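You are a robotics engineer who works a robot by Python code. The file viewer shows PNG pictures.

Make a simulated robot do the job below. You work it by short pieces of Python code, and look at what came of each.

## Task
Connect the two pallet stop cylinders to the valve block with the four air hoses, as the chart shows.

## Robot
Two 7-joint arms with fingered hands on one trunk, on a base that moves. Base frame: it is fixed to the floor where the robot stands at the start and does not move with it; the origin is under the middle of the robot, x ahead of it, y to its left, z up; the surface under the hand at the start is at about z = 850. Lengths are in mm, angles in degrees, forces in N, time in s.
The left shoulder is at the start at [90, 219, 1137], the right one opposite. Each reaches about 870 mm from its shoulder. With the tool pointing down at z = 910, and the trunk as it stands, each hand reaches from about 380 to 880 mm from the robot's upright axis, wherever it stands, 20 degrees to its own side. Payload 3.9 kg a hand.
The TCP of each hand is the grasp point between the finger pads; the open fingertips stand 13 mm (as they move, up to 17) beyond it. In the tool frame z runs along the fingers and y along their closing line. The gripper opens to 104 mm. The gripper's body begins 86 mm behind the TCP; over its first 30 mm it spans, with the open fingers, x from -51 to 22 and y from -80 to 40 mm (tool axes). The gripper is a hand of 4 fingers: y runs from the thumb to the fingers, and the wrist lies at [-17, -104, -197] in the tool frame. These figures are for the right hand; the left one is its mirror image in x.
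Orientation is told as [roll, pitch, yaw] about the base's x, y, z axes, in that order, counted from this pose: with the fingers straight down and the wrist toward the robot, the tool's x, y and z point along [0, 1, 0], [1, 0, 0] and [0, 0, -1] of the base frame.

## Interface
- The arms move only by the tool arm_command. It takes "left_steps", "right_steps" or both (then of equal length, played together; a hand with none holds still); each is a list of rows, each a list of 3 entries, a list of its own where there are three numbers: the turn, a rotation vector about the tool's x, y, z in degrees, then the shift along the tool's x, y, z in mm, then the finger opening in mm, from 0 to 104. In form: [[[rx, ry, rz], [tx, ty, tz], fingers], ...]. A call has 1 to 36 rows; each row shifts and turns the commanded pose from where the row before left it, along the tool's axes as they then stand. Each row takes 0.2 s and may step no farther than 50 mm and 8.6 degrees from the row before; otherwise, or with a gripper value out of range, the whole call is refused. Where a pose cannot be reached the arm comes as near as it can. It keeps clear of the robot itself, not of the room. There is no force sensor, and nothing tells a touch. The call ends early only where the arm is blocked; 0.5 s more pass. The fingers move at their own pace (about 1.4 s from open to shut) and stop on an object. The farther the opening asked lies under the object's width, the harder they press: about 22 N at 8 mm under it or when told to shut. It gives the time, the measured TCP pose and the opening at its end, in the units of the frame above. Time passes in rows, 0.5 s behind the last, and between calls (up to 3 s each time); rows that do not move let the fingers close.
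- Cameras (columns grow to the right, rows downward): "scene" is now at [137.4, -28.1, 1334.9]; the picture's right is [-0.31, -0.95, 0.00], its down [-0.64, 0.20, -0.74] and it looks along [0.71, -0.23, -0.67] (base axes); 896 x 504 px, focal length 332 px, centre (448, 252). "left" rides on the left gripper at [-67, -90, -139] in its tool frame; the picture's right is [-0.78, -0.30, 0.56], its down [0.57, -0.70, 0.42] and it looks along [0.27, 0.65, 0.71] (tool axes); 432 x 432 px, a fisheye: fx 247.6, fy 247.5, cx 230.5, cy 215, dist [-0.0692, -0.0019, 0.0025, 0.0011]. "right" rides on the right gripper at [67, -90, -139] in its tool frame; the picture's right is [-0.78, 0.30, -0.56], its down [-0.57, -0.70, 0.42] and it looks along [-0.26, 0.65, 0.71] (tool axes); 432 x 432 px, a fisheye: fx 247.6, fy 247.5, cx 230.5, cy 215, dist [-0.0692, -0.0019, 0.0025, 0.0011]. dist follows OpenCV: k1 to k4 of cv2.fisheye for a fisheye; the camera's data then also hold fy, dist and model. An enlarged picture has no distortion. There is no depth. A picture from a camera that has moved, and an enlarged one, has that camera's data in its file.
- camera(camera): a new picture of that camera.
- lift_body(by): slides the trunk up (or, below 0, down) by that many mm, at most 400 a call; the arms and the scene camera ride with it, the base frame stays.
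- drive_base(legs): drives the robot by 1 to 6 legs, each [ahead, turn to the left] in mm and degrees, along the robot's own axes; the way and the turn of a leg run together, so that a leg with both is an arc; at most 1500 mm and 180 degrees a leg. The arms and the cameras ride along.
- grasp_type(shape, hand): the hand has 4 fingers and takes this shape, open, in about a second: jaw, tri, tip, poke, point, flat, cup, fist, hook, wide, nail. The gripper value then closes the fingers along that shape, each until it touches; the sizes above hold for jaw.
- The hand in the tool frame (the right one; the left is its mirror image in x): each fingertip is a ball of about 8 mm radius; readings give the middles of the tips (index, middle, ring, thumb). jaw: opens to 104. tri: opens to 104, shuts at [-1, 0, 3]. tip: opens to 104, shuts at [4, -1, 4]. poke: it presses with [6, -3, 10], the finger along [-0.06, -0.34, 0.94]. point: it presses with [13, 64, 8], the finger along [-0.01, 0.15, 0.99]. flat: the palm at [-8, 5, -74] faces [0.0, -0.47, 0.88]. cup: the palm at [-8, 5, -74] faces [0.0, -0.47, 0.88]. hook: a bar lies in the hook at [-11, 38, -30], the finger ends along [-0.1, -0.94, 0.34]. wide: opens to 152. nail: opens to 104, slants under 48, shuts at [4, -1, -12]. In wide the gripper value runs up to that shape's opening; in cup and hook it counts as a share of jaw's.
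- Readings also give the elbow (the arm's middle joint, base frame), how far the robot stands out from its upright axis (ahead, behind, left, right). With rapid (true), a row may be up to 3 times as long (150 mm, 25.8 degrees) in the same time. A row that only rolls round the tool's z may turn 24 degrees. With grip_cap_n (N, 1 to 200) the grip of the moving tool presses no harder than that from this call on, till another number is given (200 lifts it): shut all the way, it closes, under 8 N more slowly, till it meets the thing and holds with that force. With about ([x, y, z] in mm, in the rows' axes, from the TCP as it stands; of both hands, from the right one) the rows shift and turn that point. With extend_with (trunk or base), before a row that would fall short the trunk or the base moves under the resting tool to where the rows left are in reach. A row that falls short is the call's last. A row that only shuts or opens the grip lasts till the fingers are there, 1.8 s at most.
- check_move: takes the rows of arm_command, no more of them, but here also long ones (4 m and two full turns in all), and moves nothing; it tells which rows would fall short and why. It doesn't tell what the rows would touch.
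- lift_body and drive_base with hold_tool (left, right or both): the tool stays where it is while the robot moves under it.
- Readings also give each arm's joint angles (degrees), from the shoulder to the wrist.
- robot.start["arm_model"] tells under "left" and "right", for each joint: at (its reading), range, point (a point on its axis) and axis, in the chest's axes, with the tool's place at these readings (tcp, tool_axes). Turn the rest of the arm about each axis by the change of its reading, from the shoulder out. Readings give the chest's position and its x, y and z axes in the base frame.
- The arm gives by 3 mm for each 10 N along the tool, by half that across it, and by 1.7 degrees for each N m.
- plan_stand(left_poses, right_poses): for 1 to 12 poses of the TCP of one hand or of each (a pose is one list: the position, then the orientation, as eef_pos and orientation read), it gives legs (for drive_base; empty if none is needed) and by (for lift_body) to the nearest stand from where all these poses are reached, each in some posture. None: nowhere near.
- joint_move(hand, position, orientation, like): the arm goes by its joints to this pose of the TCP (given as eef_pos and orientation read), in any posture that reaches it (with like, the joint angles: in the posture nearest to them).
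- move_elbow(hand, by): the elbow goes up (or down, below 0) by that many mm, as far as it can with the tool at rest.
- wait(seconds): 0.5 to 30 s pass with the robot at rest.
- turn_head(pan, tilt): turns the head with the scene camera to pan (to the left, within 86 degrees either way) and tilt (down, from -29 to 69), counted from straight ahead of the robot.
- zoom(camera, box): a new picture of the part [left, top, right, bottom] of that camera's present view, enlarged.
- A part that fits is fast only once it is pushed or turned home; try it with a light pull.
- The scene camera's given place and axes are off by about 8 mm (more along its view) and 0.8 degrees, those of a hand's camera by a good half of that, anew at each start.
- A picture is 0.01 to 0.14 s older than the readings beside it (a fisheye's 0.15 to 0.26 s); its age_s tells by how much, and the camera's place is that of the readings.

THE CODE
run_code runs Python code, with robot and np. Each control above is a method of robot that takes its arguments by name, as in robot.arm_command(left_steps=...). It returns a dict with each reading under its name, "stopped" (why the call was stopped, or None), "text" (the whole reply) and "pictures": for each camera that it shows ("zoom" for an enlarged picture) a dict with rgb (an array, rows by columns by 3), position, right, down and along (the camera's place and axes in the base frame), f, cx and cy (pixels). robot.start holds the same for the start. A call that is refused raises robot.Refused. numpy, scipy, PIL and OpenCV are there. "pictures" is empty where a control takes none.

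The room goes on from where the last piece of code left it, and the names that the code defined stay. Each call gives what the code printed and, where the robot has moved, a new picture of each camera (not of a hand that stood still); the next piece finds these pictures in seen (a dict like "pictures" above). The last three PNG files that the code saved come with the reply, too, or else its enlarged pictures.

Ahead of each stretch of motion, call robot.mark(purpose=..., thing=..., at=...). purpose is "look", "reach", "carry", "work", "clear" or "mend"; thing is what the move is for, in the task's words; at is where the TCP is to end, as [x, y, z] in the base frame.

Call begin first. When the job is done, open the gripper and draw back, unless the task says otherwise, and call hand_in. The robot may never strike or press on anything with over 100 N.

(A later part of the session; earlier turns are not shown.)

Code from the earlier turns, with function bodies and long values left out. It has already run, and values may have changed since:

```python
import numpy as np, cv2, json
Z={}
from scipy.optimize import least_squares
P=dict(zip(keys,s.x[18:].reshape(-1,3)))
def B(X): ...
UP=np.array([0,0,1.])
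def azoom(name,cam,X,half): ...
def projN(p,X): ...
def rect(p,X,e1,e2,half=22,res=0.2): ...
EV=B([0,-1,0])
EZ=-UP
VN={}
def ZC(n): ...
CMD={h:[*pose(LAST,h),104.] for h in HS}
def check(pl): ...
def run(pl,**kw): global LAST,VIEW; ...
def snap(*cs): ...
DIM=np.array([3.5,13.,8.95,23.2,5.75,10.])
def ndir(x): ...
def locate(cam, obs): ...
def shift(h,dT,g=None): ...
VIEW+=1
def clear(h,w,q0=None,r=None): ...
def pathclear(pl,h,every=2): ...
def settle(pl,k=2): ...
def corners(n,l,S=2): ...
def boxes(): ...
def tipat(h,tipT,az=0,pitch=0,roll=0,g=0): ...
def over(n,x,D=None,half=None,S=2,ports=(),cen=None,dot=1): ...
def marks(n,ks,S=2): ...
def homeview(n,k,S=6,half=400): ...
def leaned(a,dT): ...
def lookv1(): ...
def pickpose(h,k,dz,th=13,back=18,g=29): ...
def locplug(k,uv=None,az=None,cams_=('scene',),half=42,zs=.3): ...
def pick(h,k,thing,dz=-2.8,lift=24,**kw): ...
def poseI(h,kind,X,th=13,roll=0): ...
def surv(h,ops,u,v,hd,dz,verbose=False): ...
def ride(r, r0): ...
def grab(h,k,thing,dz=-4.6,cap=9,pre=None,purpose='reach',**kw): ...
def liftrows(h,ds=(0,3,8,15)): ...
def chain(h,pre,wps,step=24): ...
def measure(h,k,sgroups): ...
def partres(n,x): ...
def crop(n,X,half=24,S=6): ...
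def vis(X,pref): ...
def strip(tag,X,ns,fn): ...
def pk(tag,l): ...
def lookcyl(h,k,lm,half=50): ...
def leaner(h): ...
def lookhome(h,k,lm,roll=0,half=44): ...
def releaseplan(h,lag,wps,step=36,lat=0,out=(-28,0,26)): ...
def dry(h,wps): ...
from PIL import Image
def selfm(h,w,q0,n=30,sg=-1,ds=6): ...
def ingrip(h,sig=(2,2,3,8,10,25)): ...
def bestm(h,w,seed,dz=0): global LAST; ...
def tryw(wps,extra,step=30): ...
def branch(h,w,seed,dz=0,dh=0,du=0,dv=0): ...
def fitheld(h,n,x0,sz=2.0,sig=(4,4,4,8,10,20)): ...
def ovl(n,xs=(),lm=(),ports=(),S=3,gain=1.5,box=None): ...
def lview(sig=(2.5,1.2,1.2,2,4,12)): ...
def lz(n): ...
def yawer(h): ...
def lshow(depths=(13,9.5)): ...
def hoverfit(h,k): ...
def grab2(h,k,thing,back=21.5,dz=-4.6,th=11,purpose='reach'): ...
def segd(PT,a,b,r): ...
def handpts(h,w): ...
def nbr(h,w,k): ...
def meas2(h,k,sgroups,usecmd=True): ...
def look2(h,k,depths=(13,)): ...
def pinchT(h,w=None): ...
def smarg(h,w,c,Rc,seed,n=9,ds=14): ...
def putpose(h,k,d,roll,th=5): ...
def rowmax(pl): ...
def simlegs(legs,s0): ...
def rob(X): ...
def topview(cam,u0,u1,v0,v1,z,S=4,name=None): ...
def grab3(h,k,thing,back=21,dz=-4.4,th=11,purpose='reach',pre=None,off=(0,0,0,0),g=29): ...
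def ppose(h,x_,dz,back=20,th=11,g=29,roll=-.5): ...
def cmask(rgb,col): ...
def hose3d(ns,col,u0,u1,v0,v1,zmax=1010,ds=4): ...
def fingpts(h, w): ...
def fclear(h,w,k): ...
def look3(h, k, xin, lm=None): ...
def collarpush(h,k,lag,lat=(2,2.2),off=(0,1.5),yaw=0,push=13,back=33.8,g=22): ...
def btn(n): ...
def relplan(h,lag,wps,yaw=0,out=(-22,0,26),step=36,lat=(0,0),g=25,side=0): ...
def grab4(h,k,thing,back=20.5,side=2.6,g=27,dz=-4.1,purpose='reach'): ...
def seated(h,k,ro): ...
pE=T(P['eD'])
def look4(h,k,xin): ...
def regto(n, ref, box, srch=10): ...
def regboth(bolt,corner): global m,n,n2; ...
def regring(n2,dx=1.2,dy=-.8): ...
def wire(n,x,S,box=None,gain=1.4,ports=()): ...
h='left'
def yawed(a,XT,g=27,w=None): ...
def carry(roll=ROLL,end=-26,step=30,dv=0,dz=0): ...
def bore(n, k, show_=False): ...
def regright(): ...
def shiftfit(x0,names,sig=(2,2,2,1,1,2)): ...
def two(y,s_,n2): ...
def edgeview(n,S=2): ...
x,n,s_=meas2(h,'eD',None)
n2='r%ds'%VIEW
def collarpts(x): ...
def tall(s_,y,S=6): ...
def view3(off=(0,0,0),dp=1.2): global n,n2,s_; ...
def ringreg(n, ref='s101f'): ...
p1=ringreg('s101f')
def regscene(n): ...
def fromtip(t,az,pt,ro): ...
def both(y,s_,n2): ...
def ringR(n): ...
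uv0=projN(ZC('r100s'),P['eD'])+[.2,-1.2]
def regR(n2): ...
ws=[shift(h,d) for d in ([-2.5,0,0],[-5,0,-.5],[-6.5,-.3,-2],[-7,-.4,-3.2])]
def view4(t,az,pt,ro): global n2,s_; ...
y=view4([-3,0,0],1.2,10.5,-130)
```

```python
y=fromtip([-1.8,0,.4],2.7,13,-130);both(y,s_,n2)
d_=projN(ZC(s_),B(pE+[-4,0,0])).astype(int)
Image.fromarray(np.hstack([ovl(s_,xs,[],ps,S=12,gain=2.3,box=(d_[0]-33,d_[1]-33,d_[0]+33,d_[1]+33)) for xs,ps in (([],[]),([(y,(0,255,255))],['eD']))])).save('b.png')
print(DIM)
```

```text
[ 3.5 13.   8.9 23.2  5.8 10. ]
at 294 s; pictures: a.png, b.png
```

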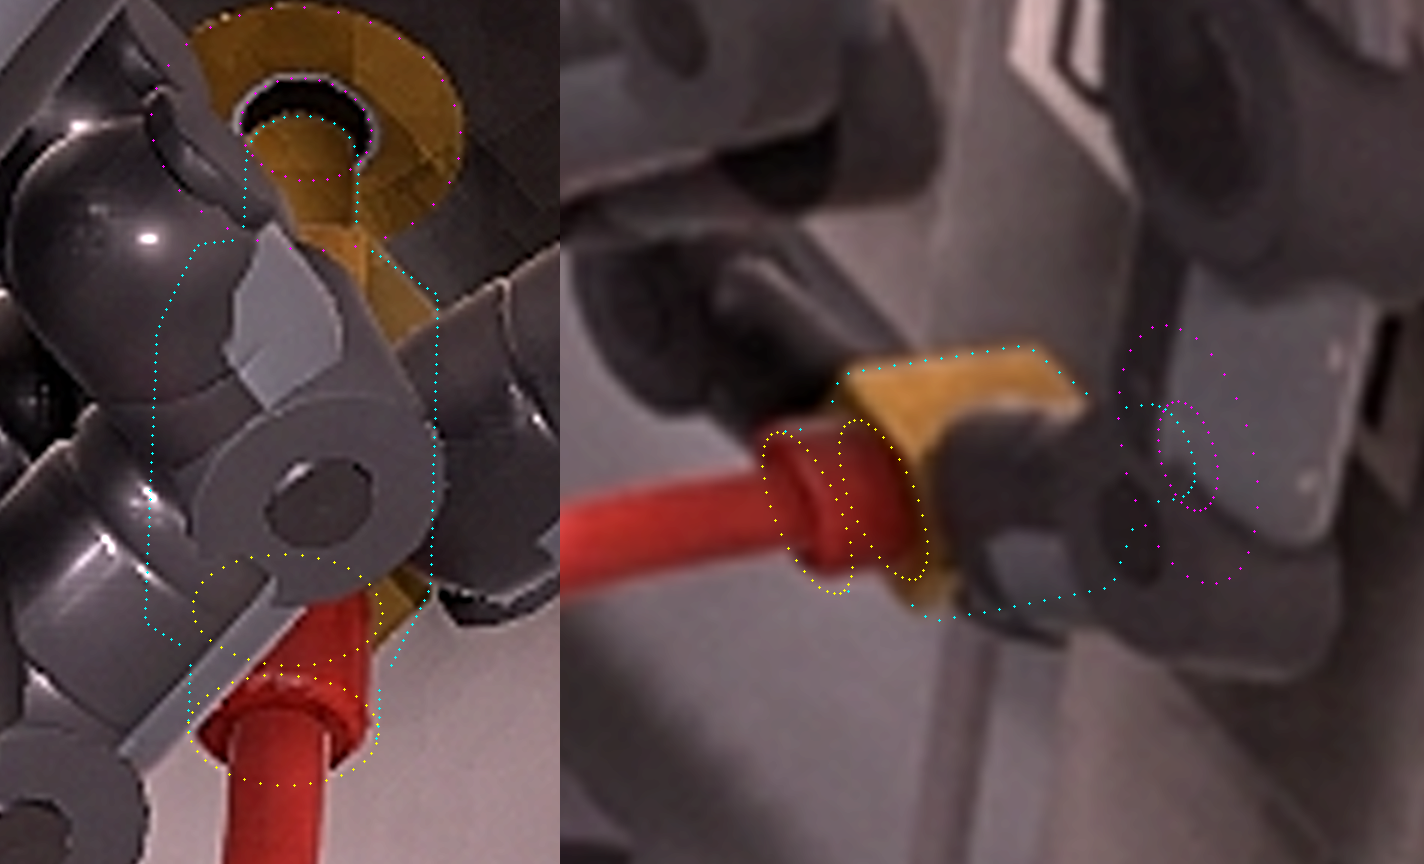

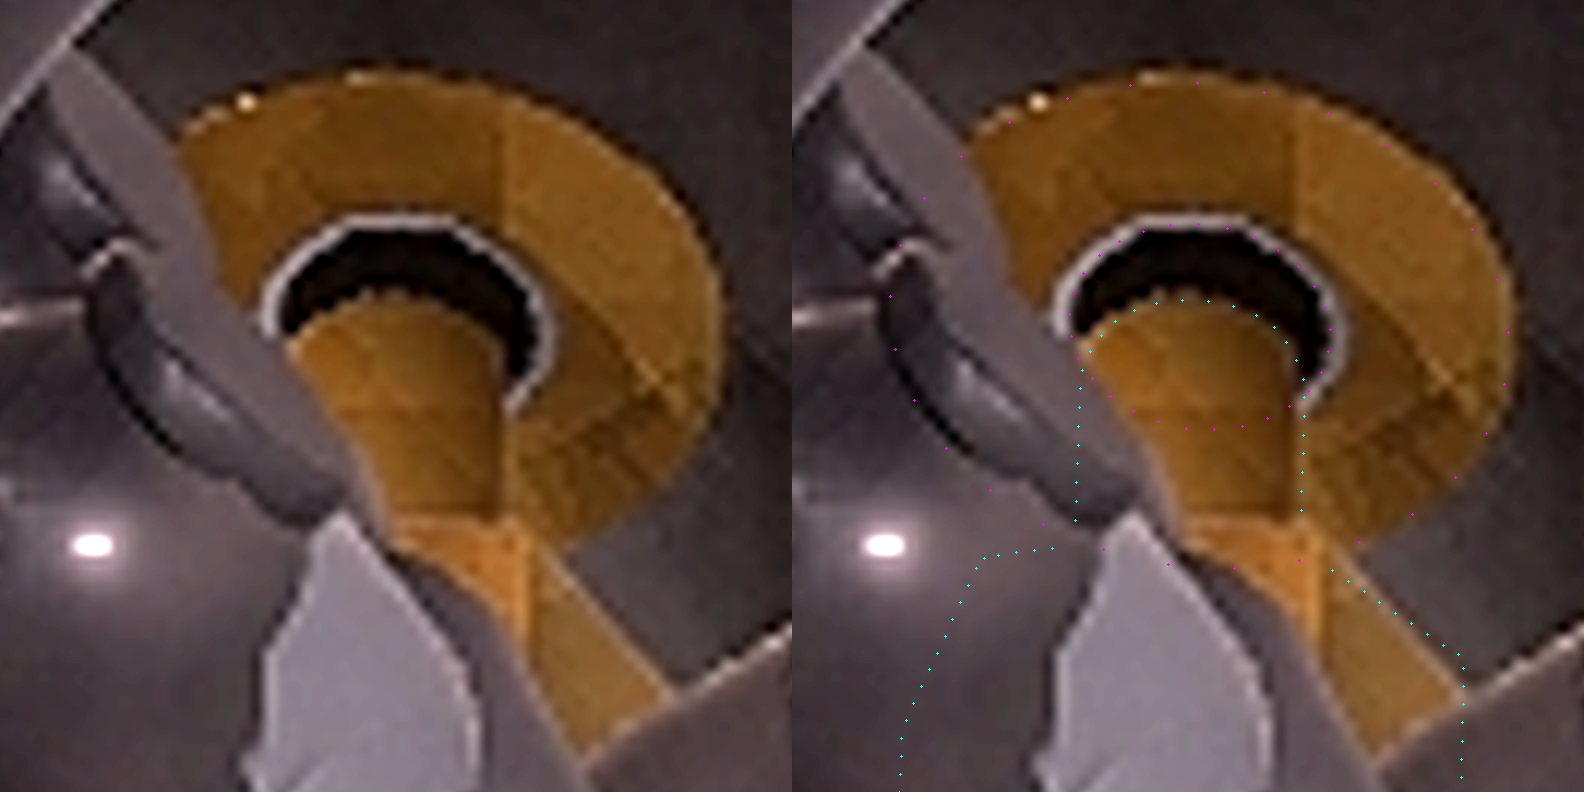

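```python
ws=[shift(h,d) for d in ([.2,-.3,-1.1],[.9,-.3,-1.3],[2,-.3,-1.2],[3.2,-.3,-.9],[4.5,-.3,-.5],[5.6,-.3,-.1])]
robot.mark(purpose='work',thing='red hose plug into exit stop DOWN port',at=list(ws[-1][0]))
r=run({h:ws})
y=view4([3.3,0,.3],2.7,12,-130)
def closeup(y):
    d_=projN(ZC(s_),B(pE+[-4,0,0])).astype(int)
    Image.fromarray(np.hstack([ovl(s_,xs,[],ps,S=12,gain=2.3,box=(d_[0]-33,d_[1]-33,d_[0]+33,d_[1]+33)) for xs,ps in (([],[]),([(y,(0,255,255))],['eD']))])).save('b.png')
closeup(y)
```

```text
t 296.1 stopped None chest z 1252.1
  left pinchT [ 778.  -209.4  991.3] err [-1.9  0.2  2.2] rot [ 0.22 -0.    0.06] w 7.7 tips [-7.9, 10.3, -10.7] [-0.3, -15.6, -14.3] q [65.7, 36.4, -56.8, 68.8, 65.1, -111.0, 158.8] elb [ 496.5  -44.4 1191.4]
ring shift [0.4 0.1] 1.28
VN ('scene', 104) [-0.16 -0.03 -0.02  0.   -0.02 -0.  ] res [-0. -0.]
VN ('right', 104) [-0.68  0.02  0.07 -0.01 -0.04 -0.03] res [ 0.4 -0.7 -0.5  0.3 -0.1  0.3]
at 296 s; pictures: scene, left, a.png, b.png
```

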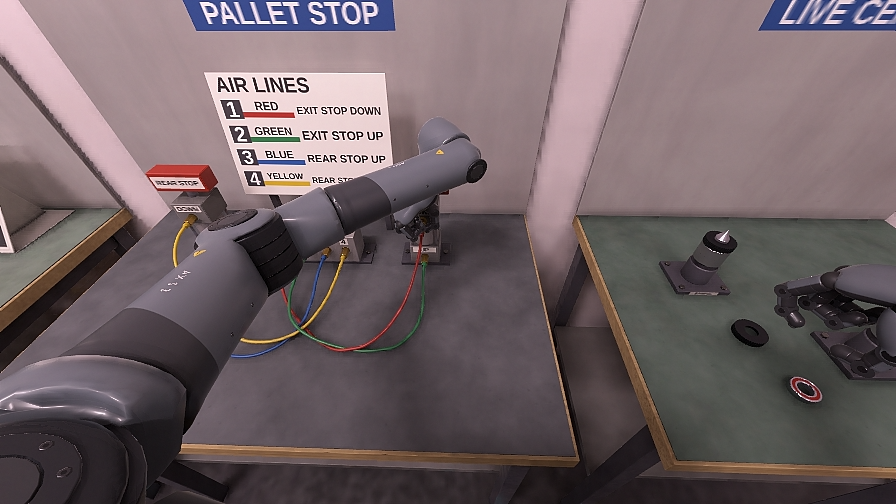

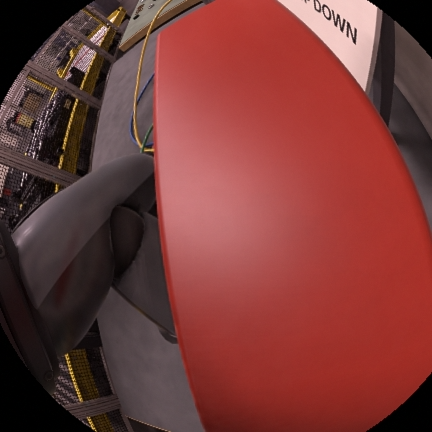

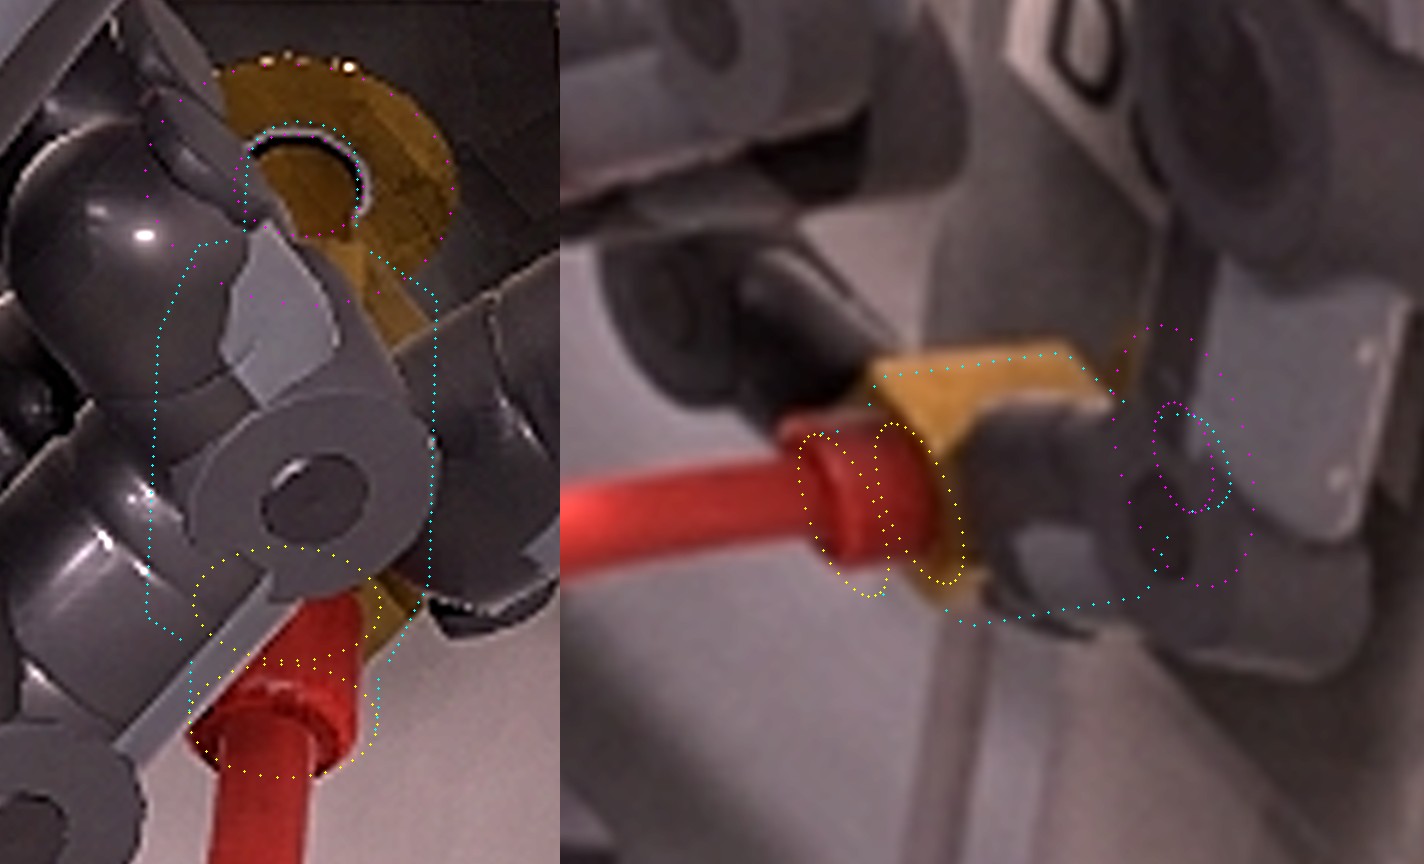

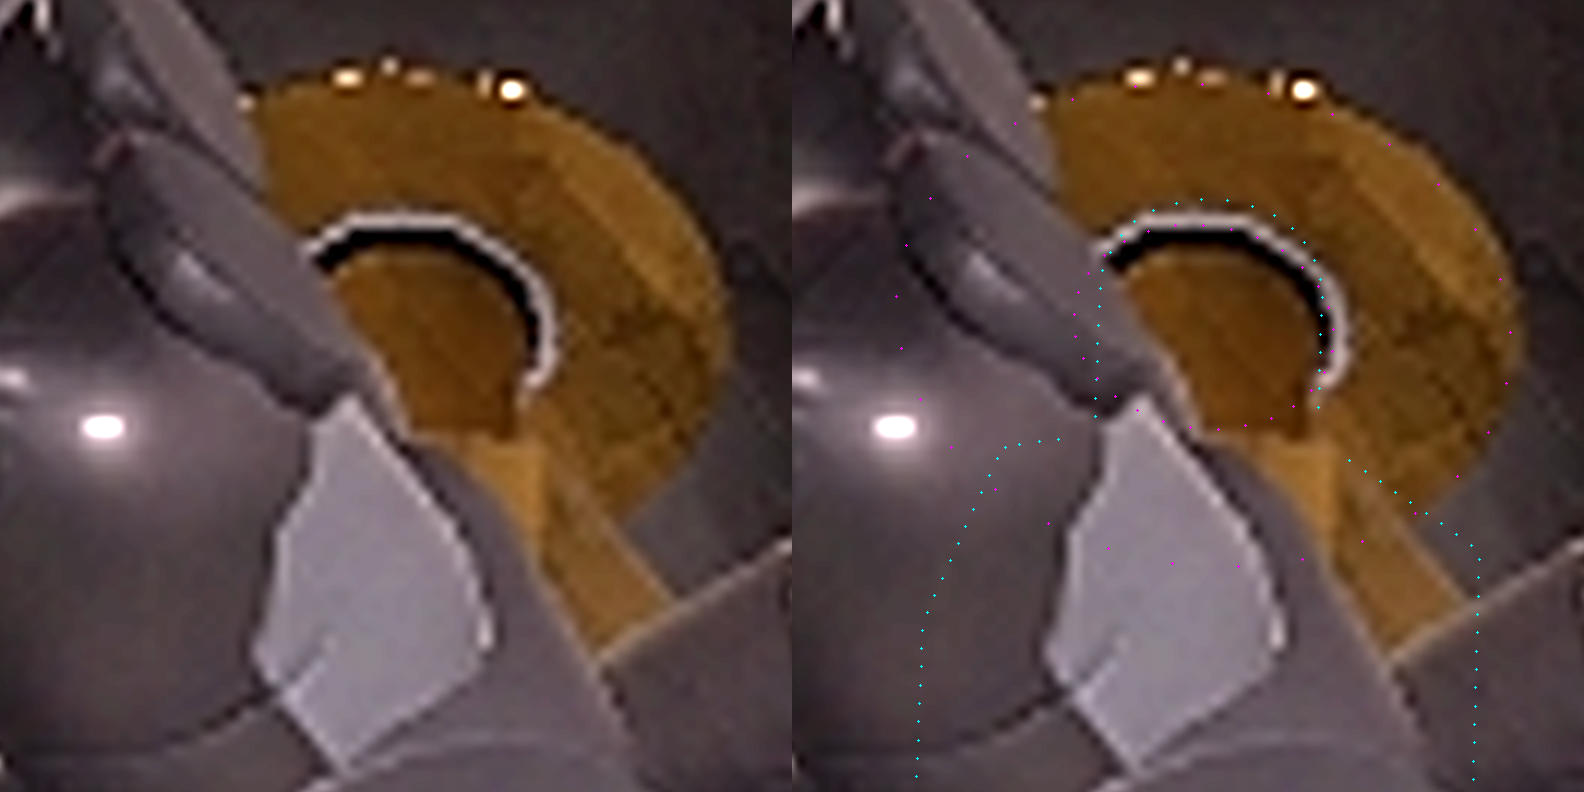

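```python
ws=[shift(h,d) for d in ([1.2,0,.7],[2.4,0,1.7],[3.6,0,2.8],[4.8,0,3.8],[6,0,4.6],[7.5,0,5.1])]
robot.mark(purpose='work',thing='red hose plug into exit stop DOWN port',at=list(ws[-1][0]))
r=run({h:ws})
y=view4([7.5,0,0],0.5,2,-130);closeup(y)
print(clear(h,CMD[h]))
```

```text
t 297.7 stopped None chest z 1252.9
  left pinchT [ 781.8 -208.9  995.5] err [-5.6  0.6  1.3] rot [0.17 0.18 0.3 ] w 7.3 tips [-7.9, 10.3, -10.7] [1.3, -14.0, -13.4] q [66.6, 35.8, -56.9, 66.7, 65.1, -111.0, 157.5] elb [ 497.8  -47.1 1192.5]
ring shift [0.  0.1] 1.63
VN ('scene', 105) [-0.01 -0.03 -0.    0.   -0.    0.  ] res [-0. -0.]
VN ('right', 105) [-0.03 -0.74 -0.81  0.06 -0.03  0.02] res [ 0.1 -0.8  0.1 -0.3 -0.2  1.1]
(array([ 85.1,  41.2, -89.9,  66.4,  92.9, -94.4, 160. ]), np.float64(0.0), 'arm', (28.2, 'ehead'), 'cam', (27.0, 'ehead'), 'hand', (1.4, 'eup'))
at 298 s; pictures: scene, left, a.png, b.png
```

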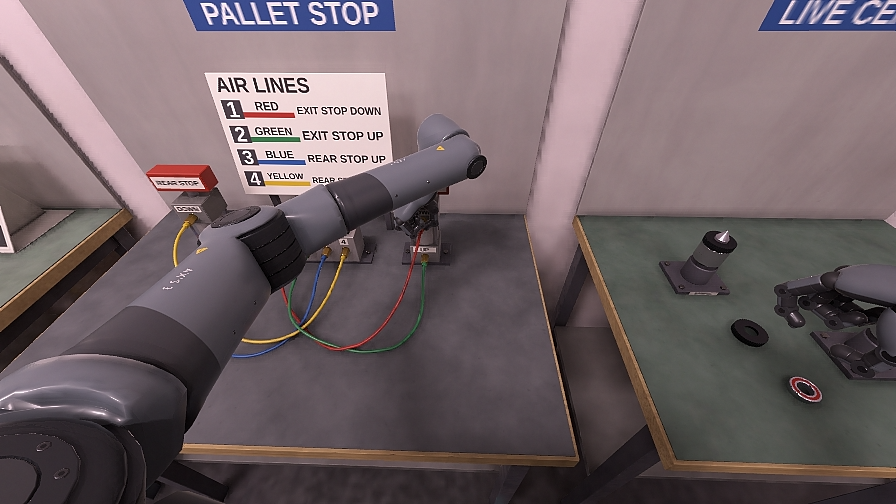

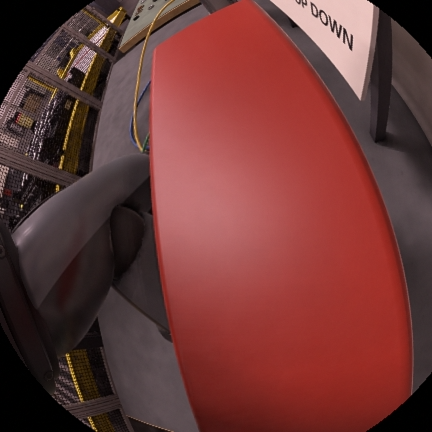

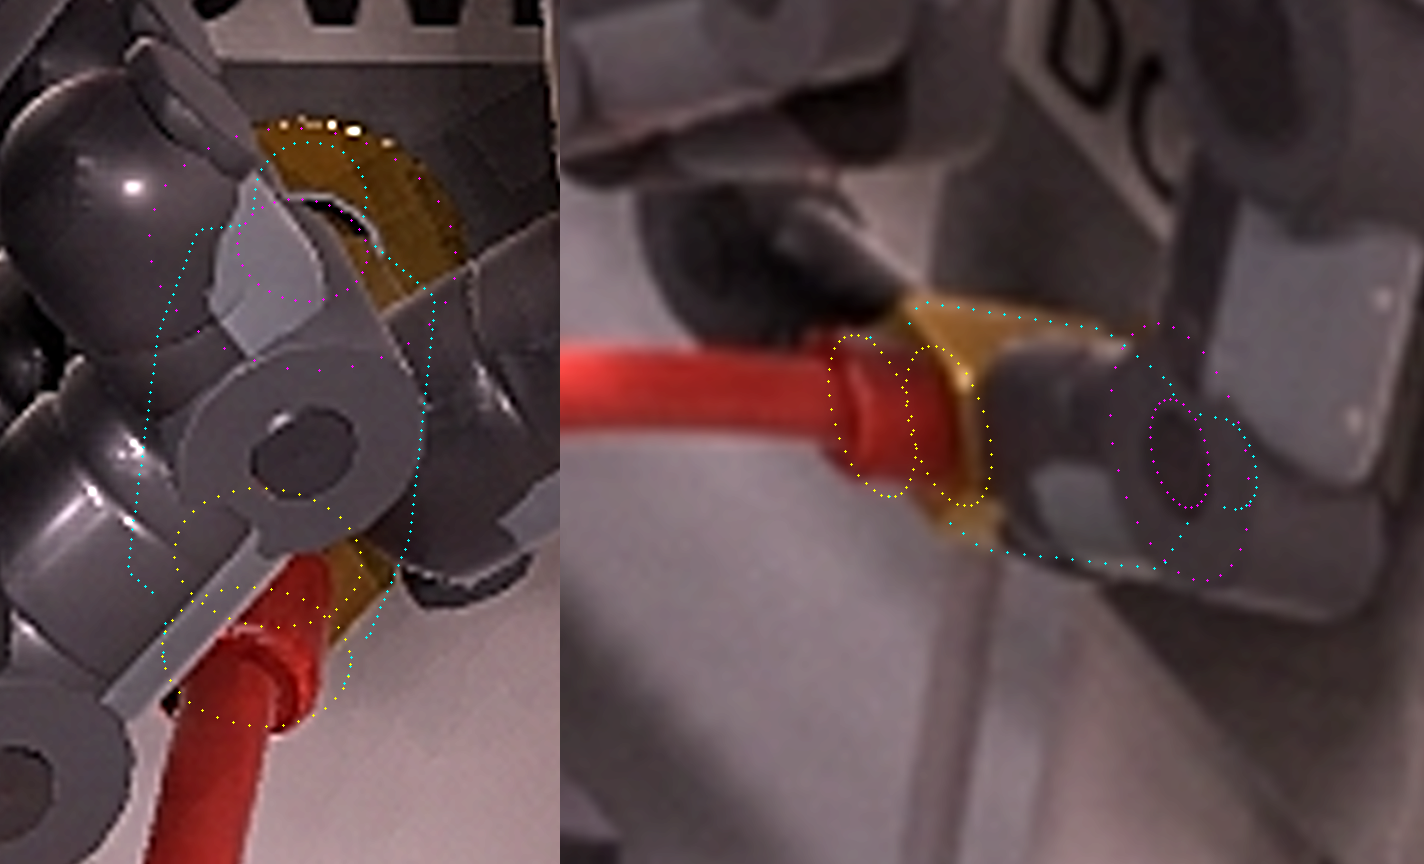

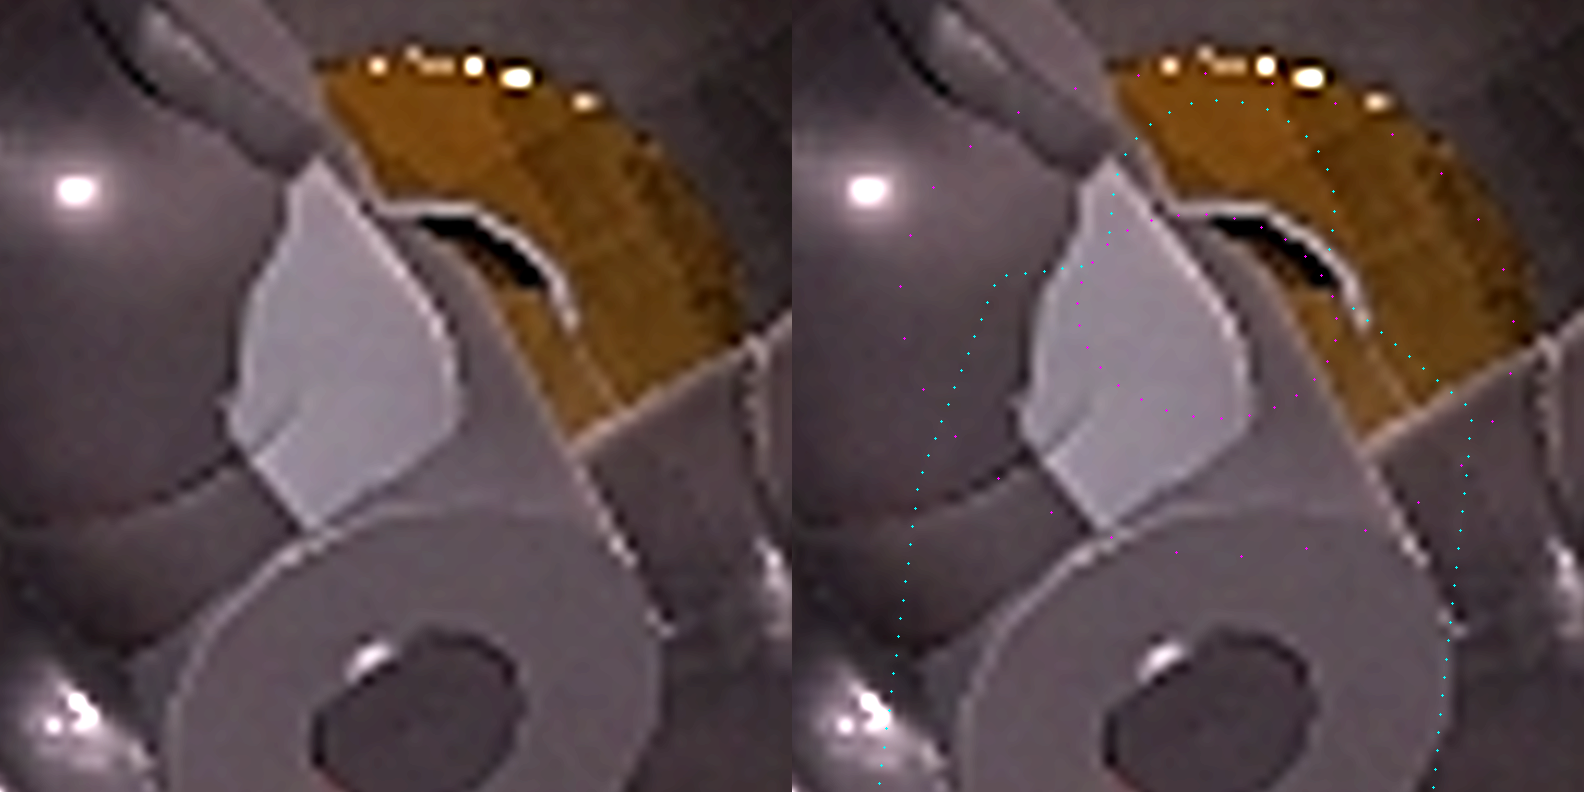

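```python
ws=[shift(h,d) for d in ([1.5,-.5,.2],[3,-.9,.3])]
r=run(settle({h:ws},1))
y=view4([7.5,0,0],0,2,-130);closeup(y)
```

```text
t 298.5 stopped None chest z 1252.9
  left pinchT [ 783.  -207.8  996. ] err [-7.4  2.7  1.5] rot [0.17 0.18 0.3 ] w 7.3 tips [-7.9, 10.3, -10.7] [1.3, -14.0, -13.4] q [67.0, 35.2, -57.1, 65.5, 65.0, -110.7, 157.2] elb [ 498.1  -50.1 1192.5]
ring shift [0.4 0.7] 2.1
VN ('scene', 106) [-0.18 -0.25 -0.04  0.02 -0.02  0.  ] res [-0. -0.]
VN ('right', 106) [-0.58 -0.14 -0.28  0.02 -0.08 -0.02] res [-0.1 -0.7  0.6  0.3 -0.7  0.3]
at 298 s; pictures: scene, a.png, b.png
```

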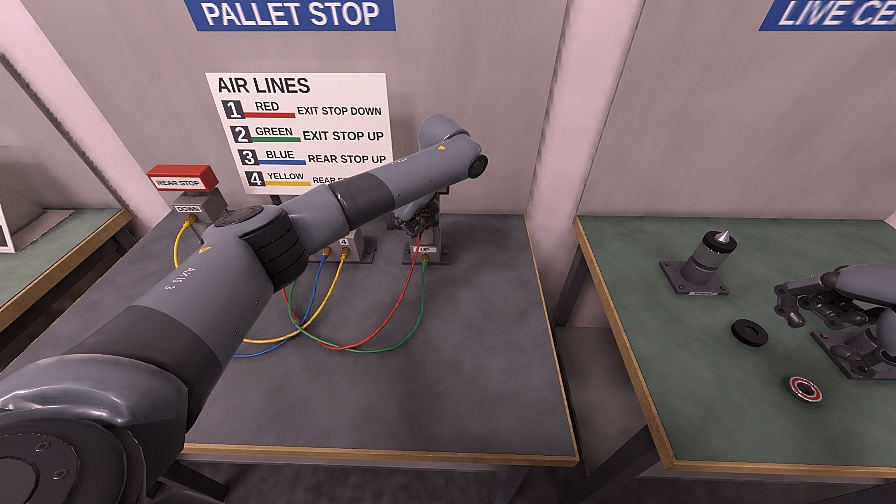

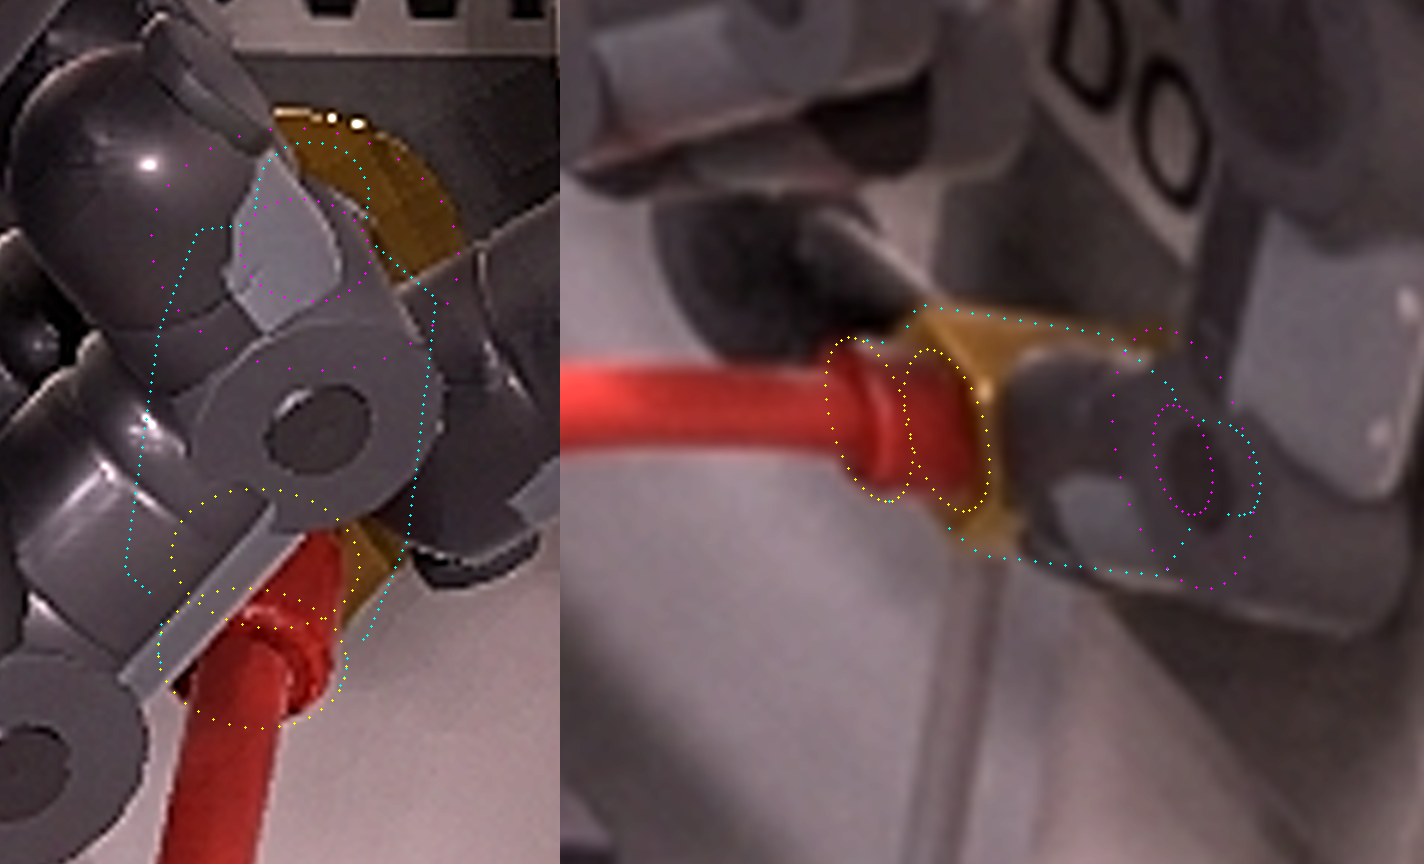

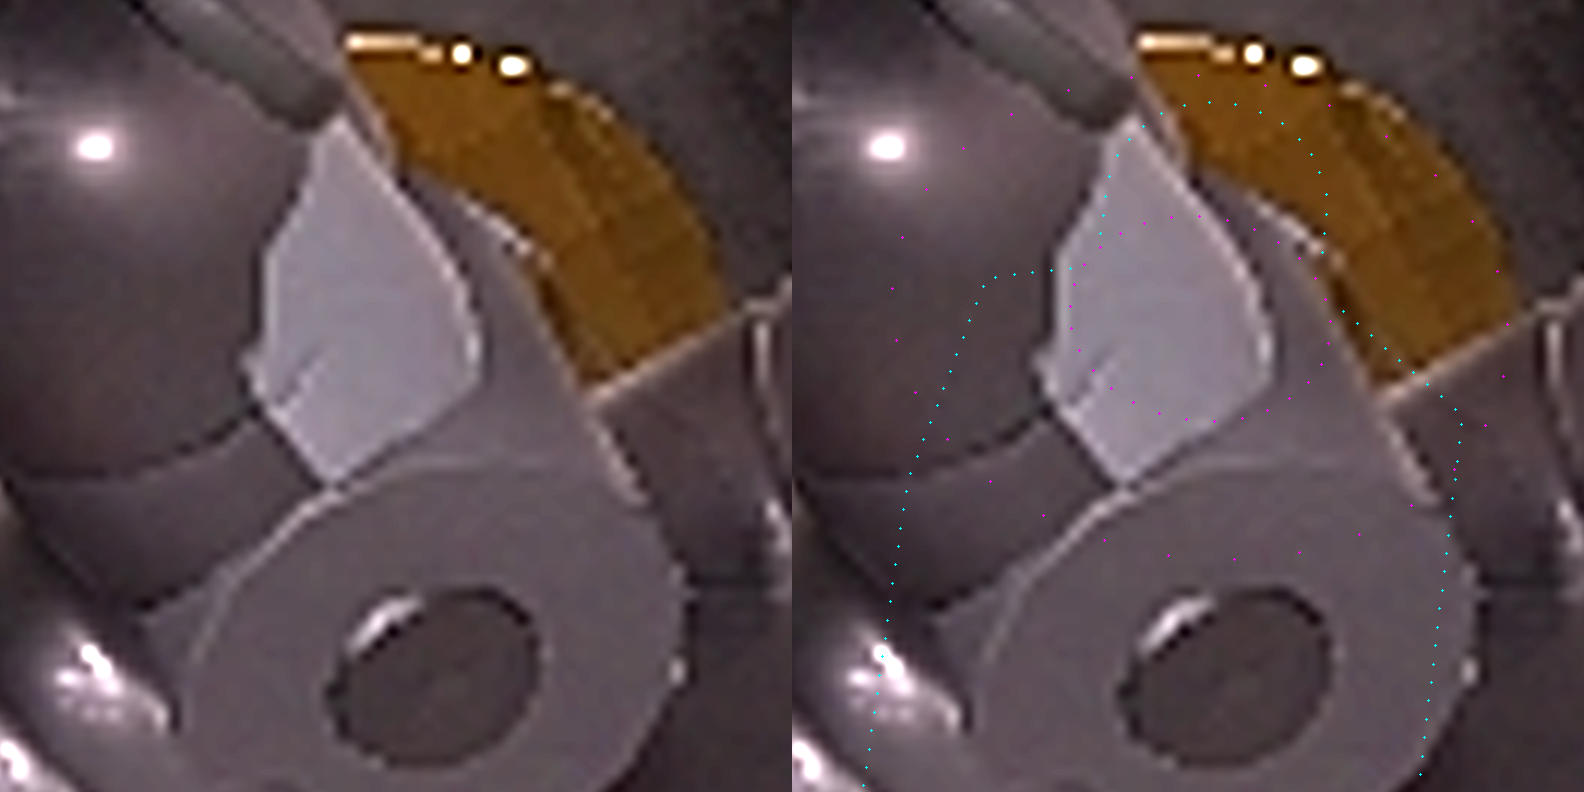

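```python
pl=collarpush(h,'eD',6.9,lat=(1.6,.6),off=(-1.9,-1.6),yaw=-1,back=34.3,push=14.8,g=22)
for w in pl[h]: print(pinchT(h,w),w[2])
check(pl);pathclear(pl,h,1)
robot.mark(purpose='work',thing='red hose plug: press home by its collar in exit stop DOWN port',at=list(pl[h][-1][0]))
r=run({h:pl[h][:7]});REST=pl[h][7:]
y=view4([7.5,0,0],0,4,-130);closeup(y)
```

```text
[ 787.3 -210.4  994.1] 0
[ 784.8 -210.3  993.8] 0
[ 784.8 -210.3  993.8] 22
[ 780.5 -210.3  993.8] 22
[ 774.3 -210.3  993.8] 22
[ 770.2 -210.3  993.8] 22
[ 770.2 -210.3  993.8] 22
[ 770.2 -210.3  993.8] 0
[ 773.2 -210.3  993.8] 0
[ 776.1 -210.6  993.9] 0
[ 778.8 -211.   994.1] 0
[ 781.2 -211.3  994.2] 0
[ 783.2 -211.6  994.3] 0
[ 785.  -211.9  994.4] 0
[ 785.  -211.9  994.4] 0
[ 785.  -211.9  994.4] 0
every row is in reach
left fingertips at the last pose, as now bent (base frame): [[730.0, -349.0, 992.0], [712.0, -351.0, 1040.0], [693.0, -352.0, 1047.0], [724.0, -372.0, 1002.0]]
clear {'arm': (28.4, 'ehead'), 'cam': (25.4, 'ehead'), 'hand': (1.5, 'eup')} ik err 0 end q [  96.   38. -109.   64.  110.  -86.  158.]
t 300.9 stopped None chest z 1253.7
  left pinchT [ 770.2 -209.6  996.7] err [0.1 0.7 2.9] rot [ 0.16 -0.49  0.26] w 22.8 tips [-9.3, 18.8, -11.5] [0.5, -19.2, -13.3] q [64.4, 37.4, -55.3, 72.4, 65.2, -112.6, 161.5] elb [ 491.6  -39.  1185.2]
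ring shift [ 0.5 -0.1] 0.9
VN ('scene', 107) [-0.2   0.03 -0.01 -0.   -0.02 -0.  ] res [-0.  0.]
VN ('right', 107) [-1.26 -0.23 -0.49  0.05 -0.08 -0.06] res [-0.3  0.2 -0.1 -0.3]
at 301 s; pictures: scene, left, a.png, b.png
```

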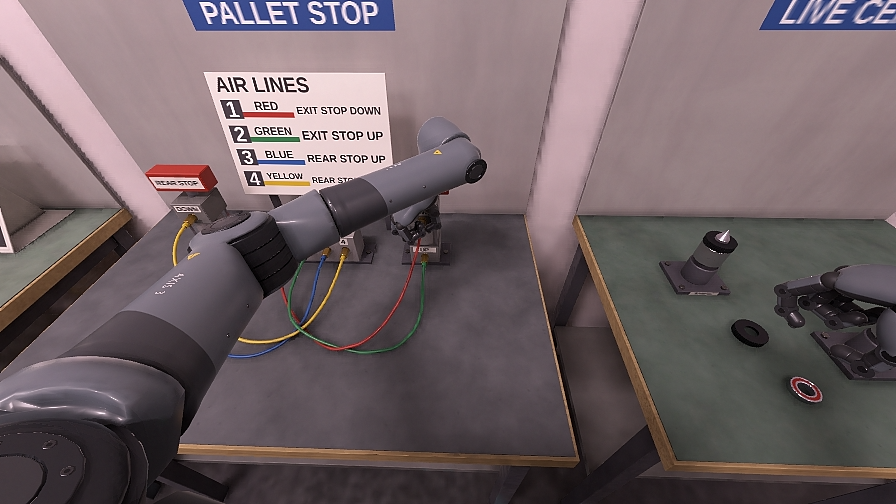

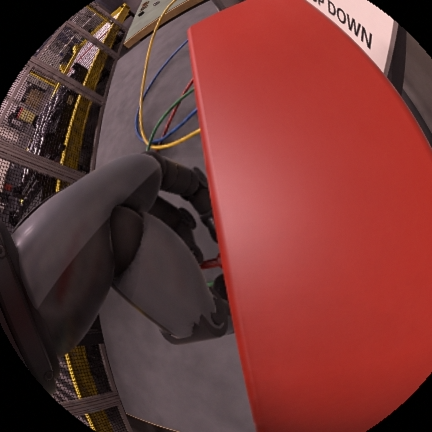

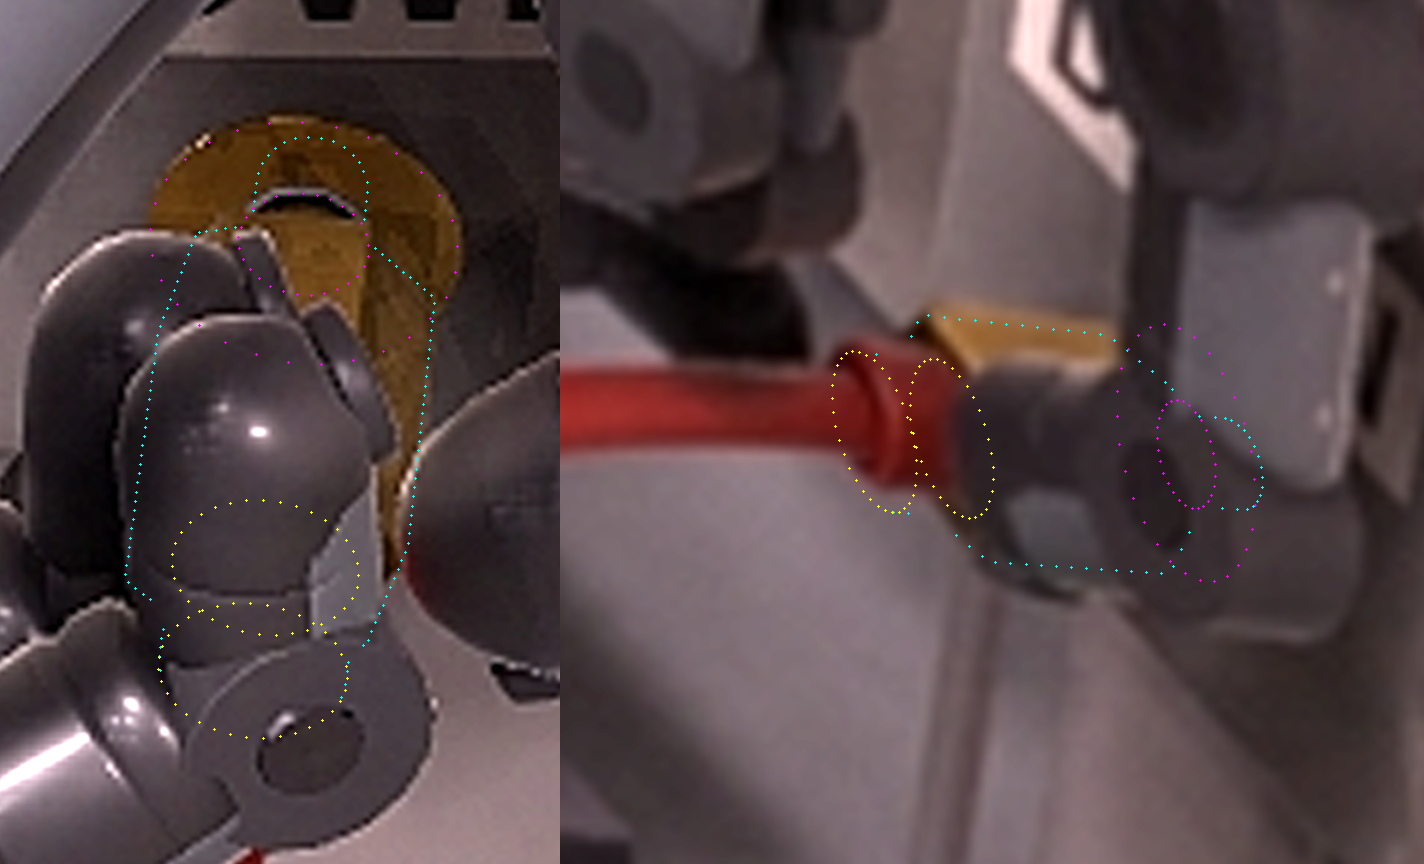

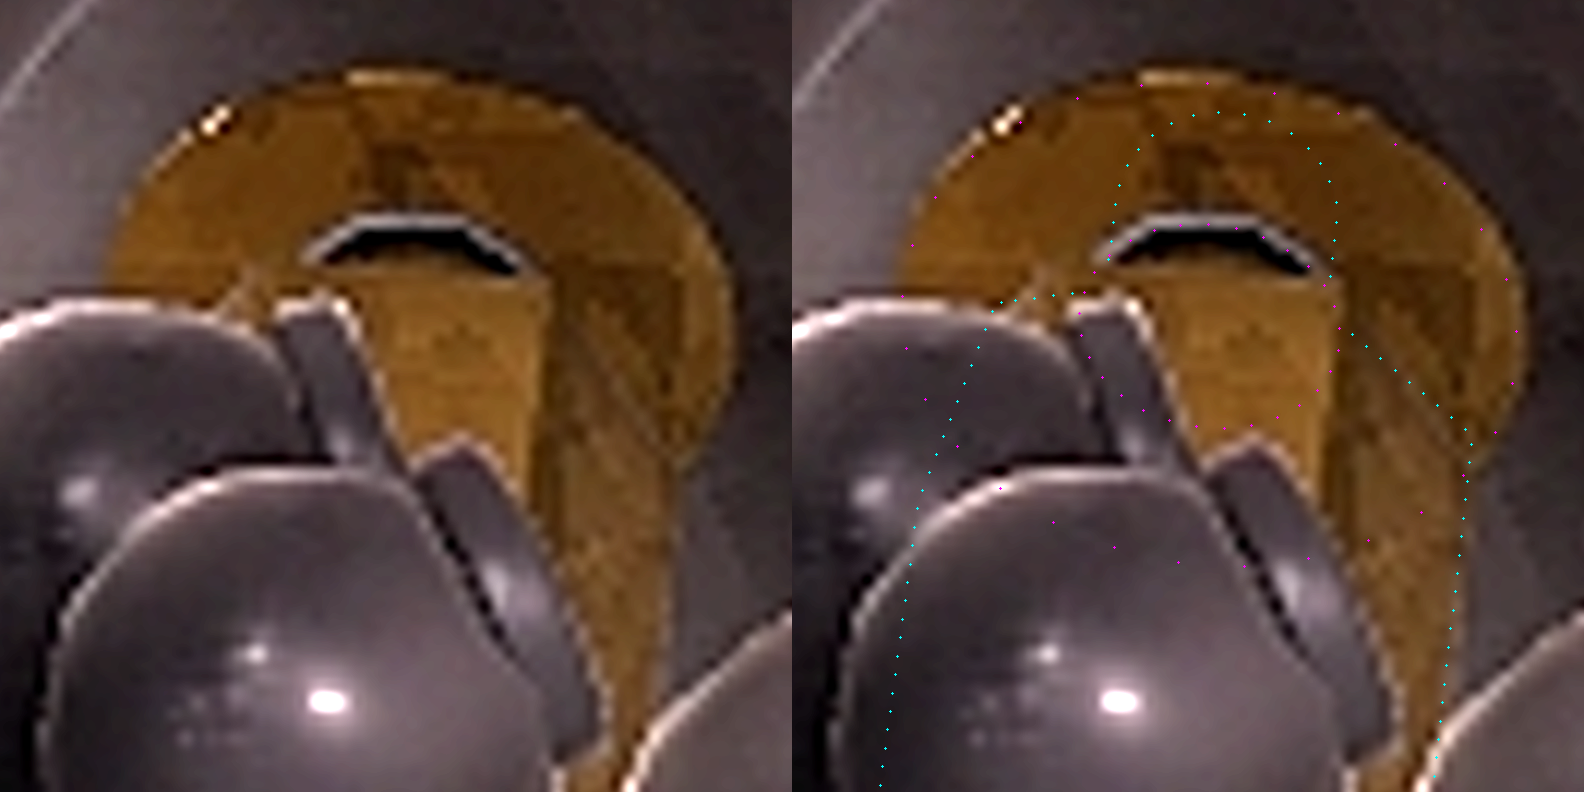

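```python
ws=[[w[0]+B([0,0,dz]),w[1],w[2]] for w,dz in zip(REST,(-1.1,-1.1,-.9,-.7,-.5,-.3,-.2,-.2,-.2))]
r=run({h:ws},grip_cap_n=20)
y=view4([13,0,0],0,0,-130);closeup(y)
```

```text
t 302.9 stopped None chest z 1252.1
  left pinchT [ 779.2 -209.7  996.2] err [-5.7  2.3  2. ] rot [ 0.23 -0.36  0.53] w 8.2 tips [-7.8, 10.8, -10.9] [2.3, -13.1, -14.2] q [66.2, 35.3, -56.1, 67.0, 64.7, -111.6, 159.1] elb [ 495.4  -47.4 1192.9]
ring shift [0.4 0. ] 2.3
VN ('scene', 108) [-0.18 -0.01 -0.01  0.   -0.02 -0.  ] res [-0. -0.]
VN ('right', 108) [-0.19  0.17 -0.02 -0.02 -0.05 -0.  ] res [-0.5 -0.5  0.8  0.2 -0.5  0.3]
at 303 s; pictures: scene, left, a.png, b.png
```

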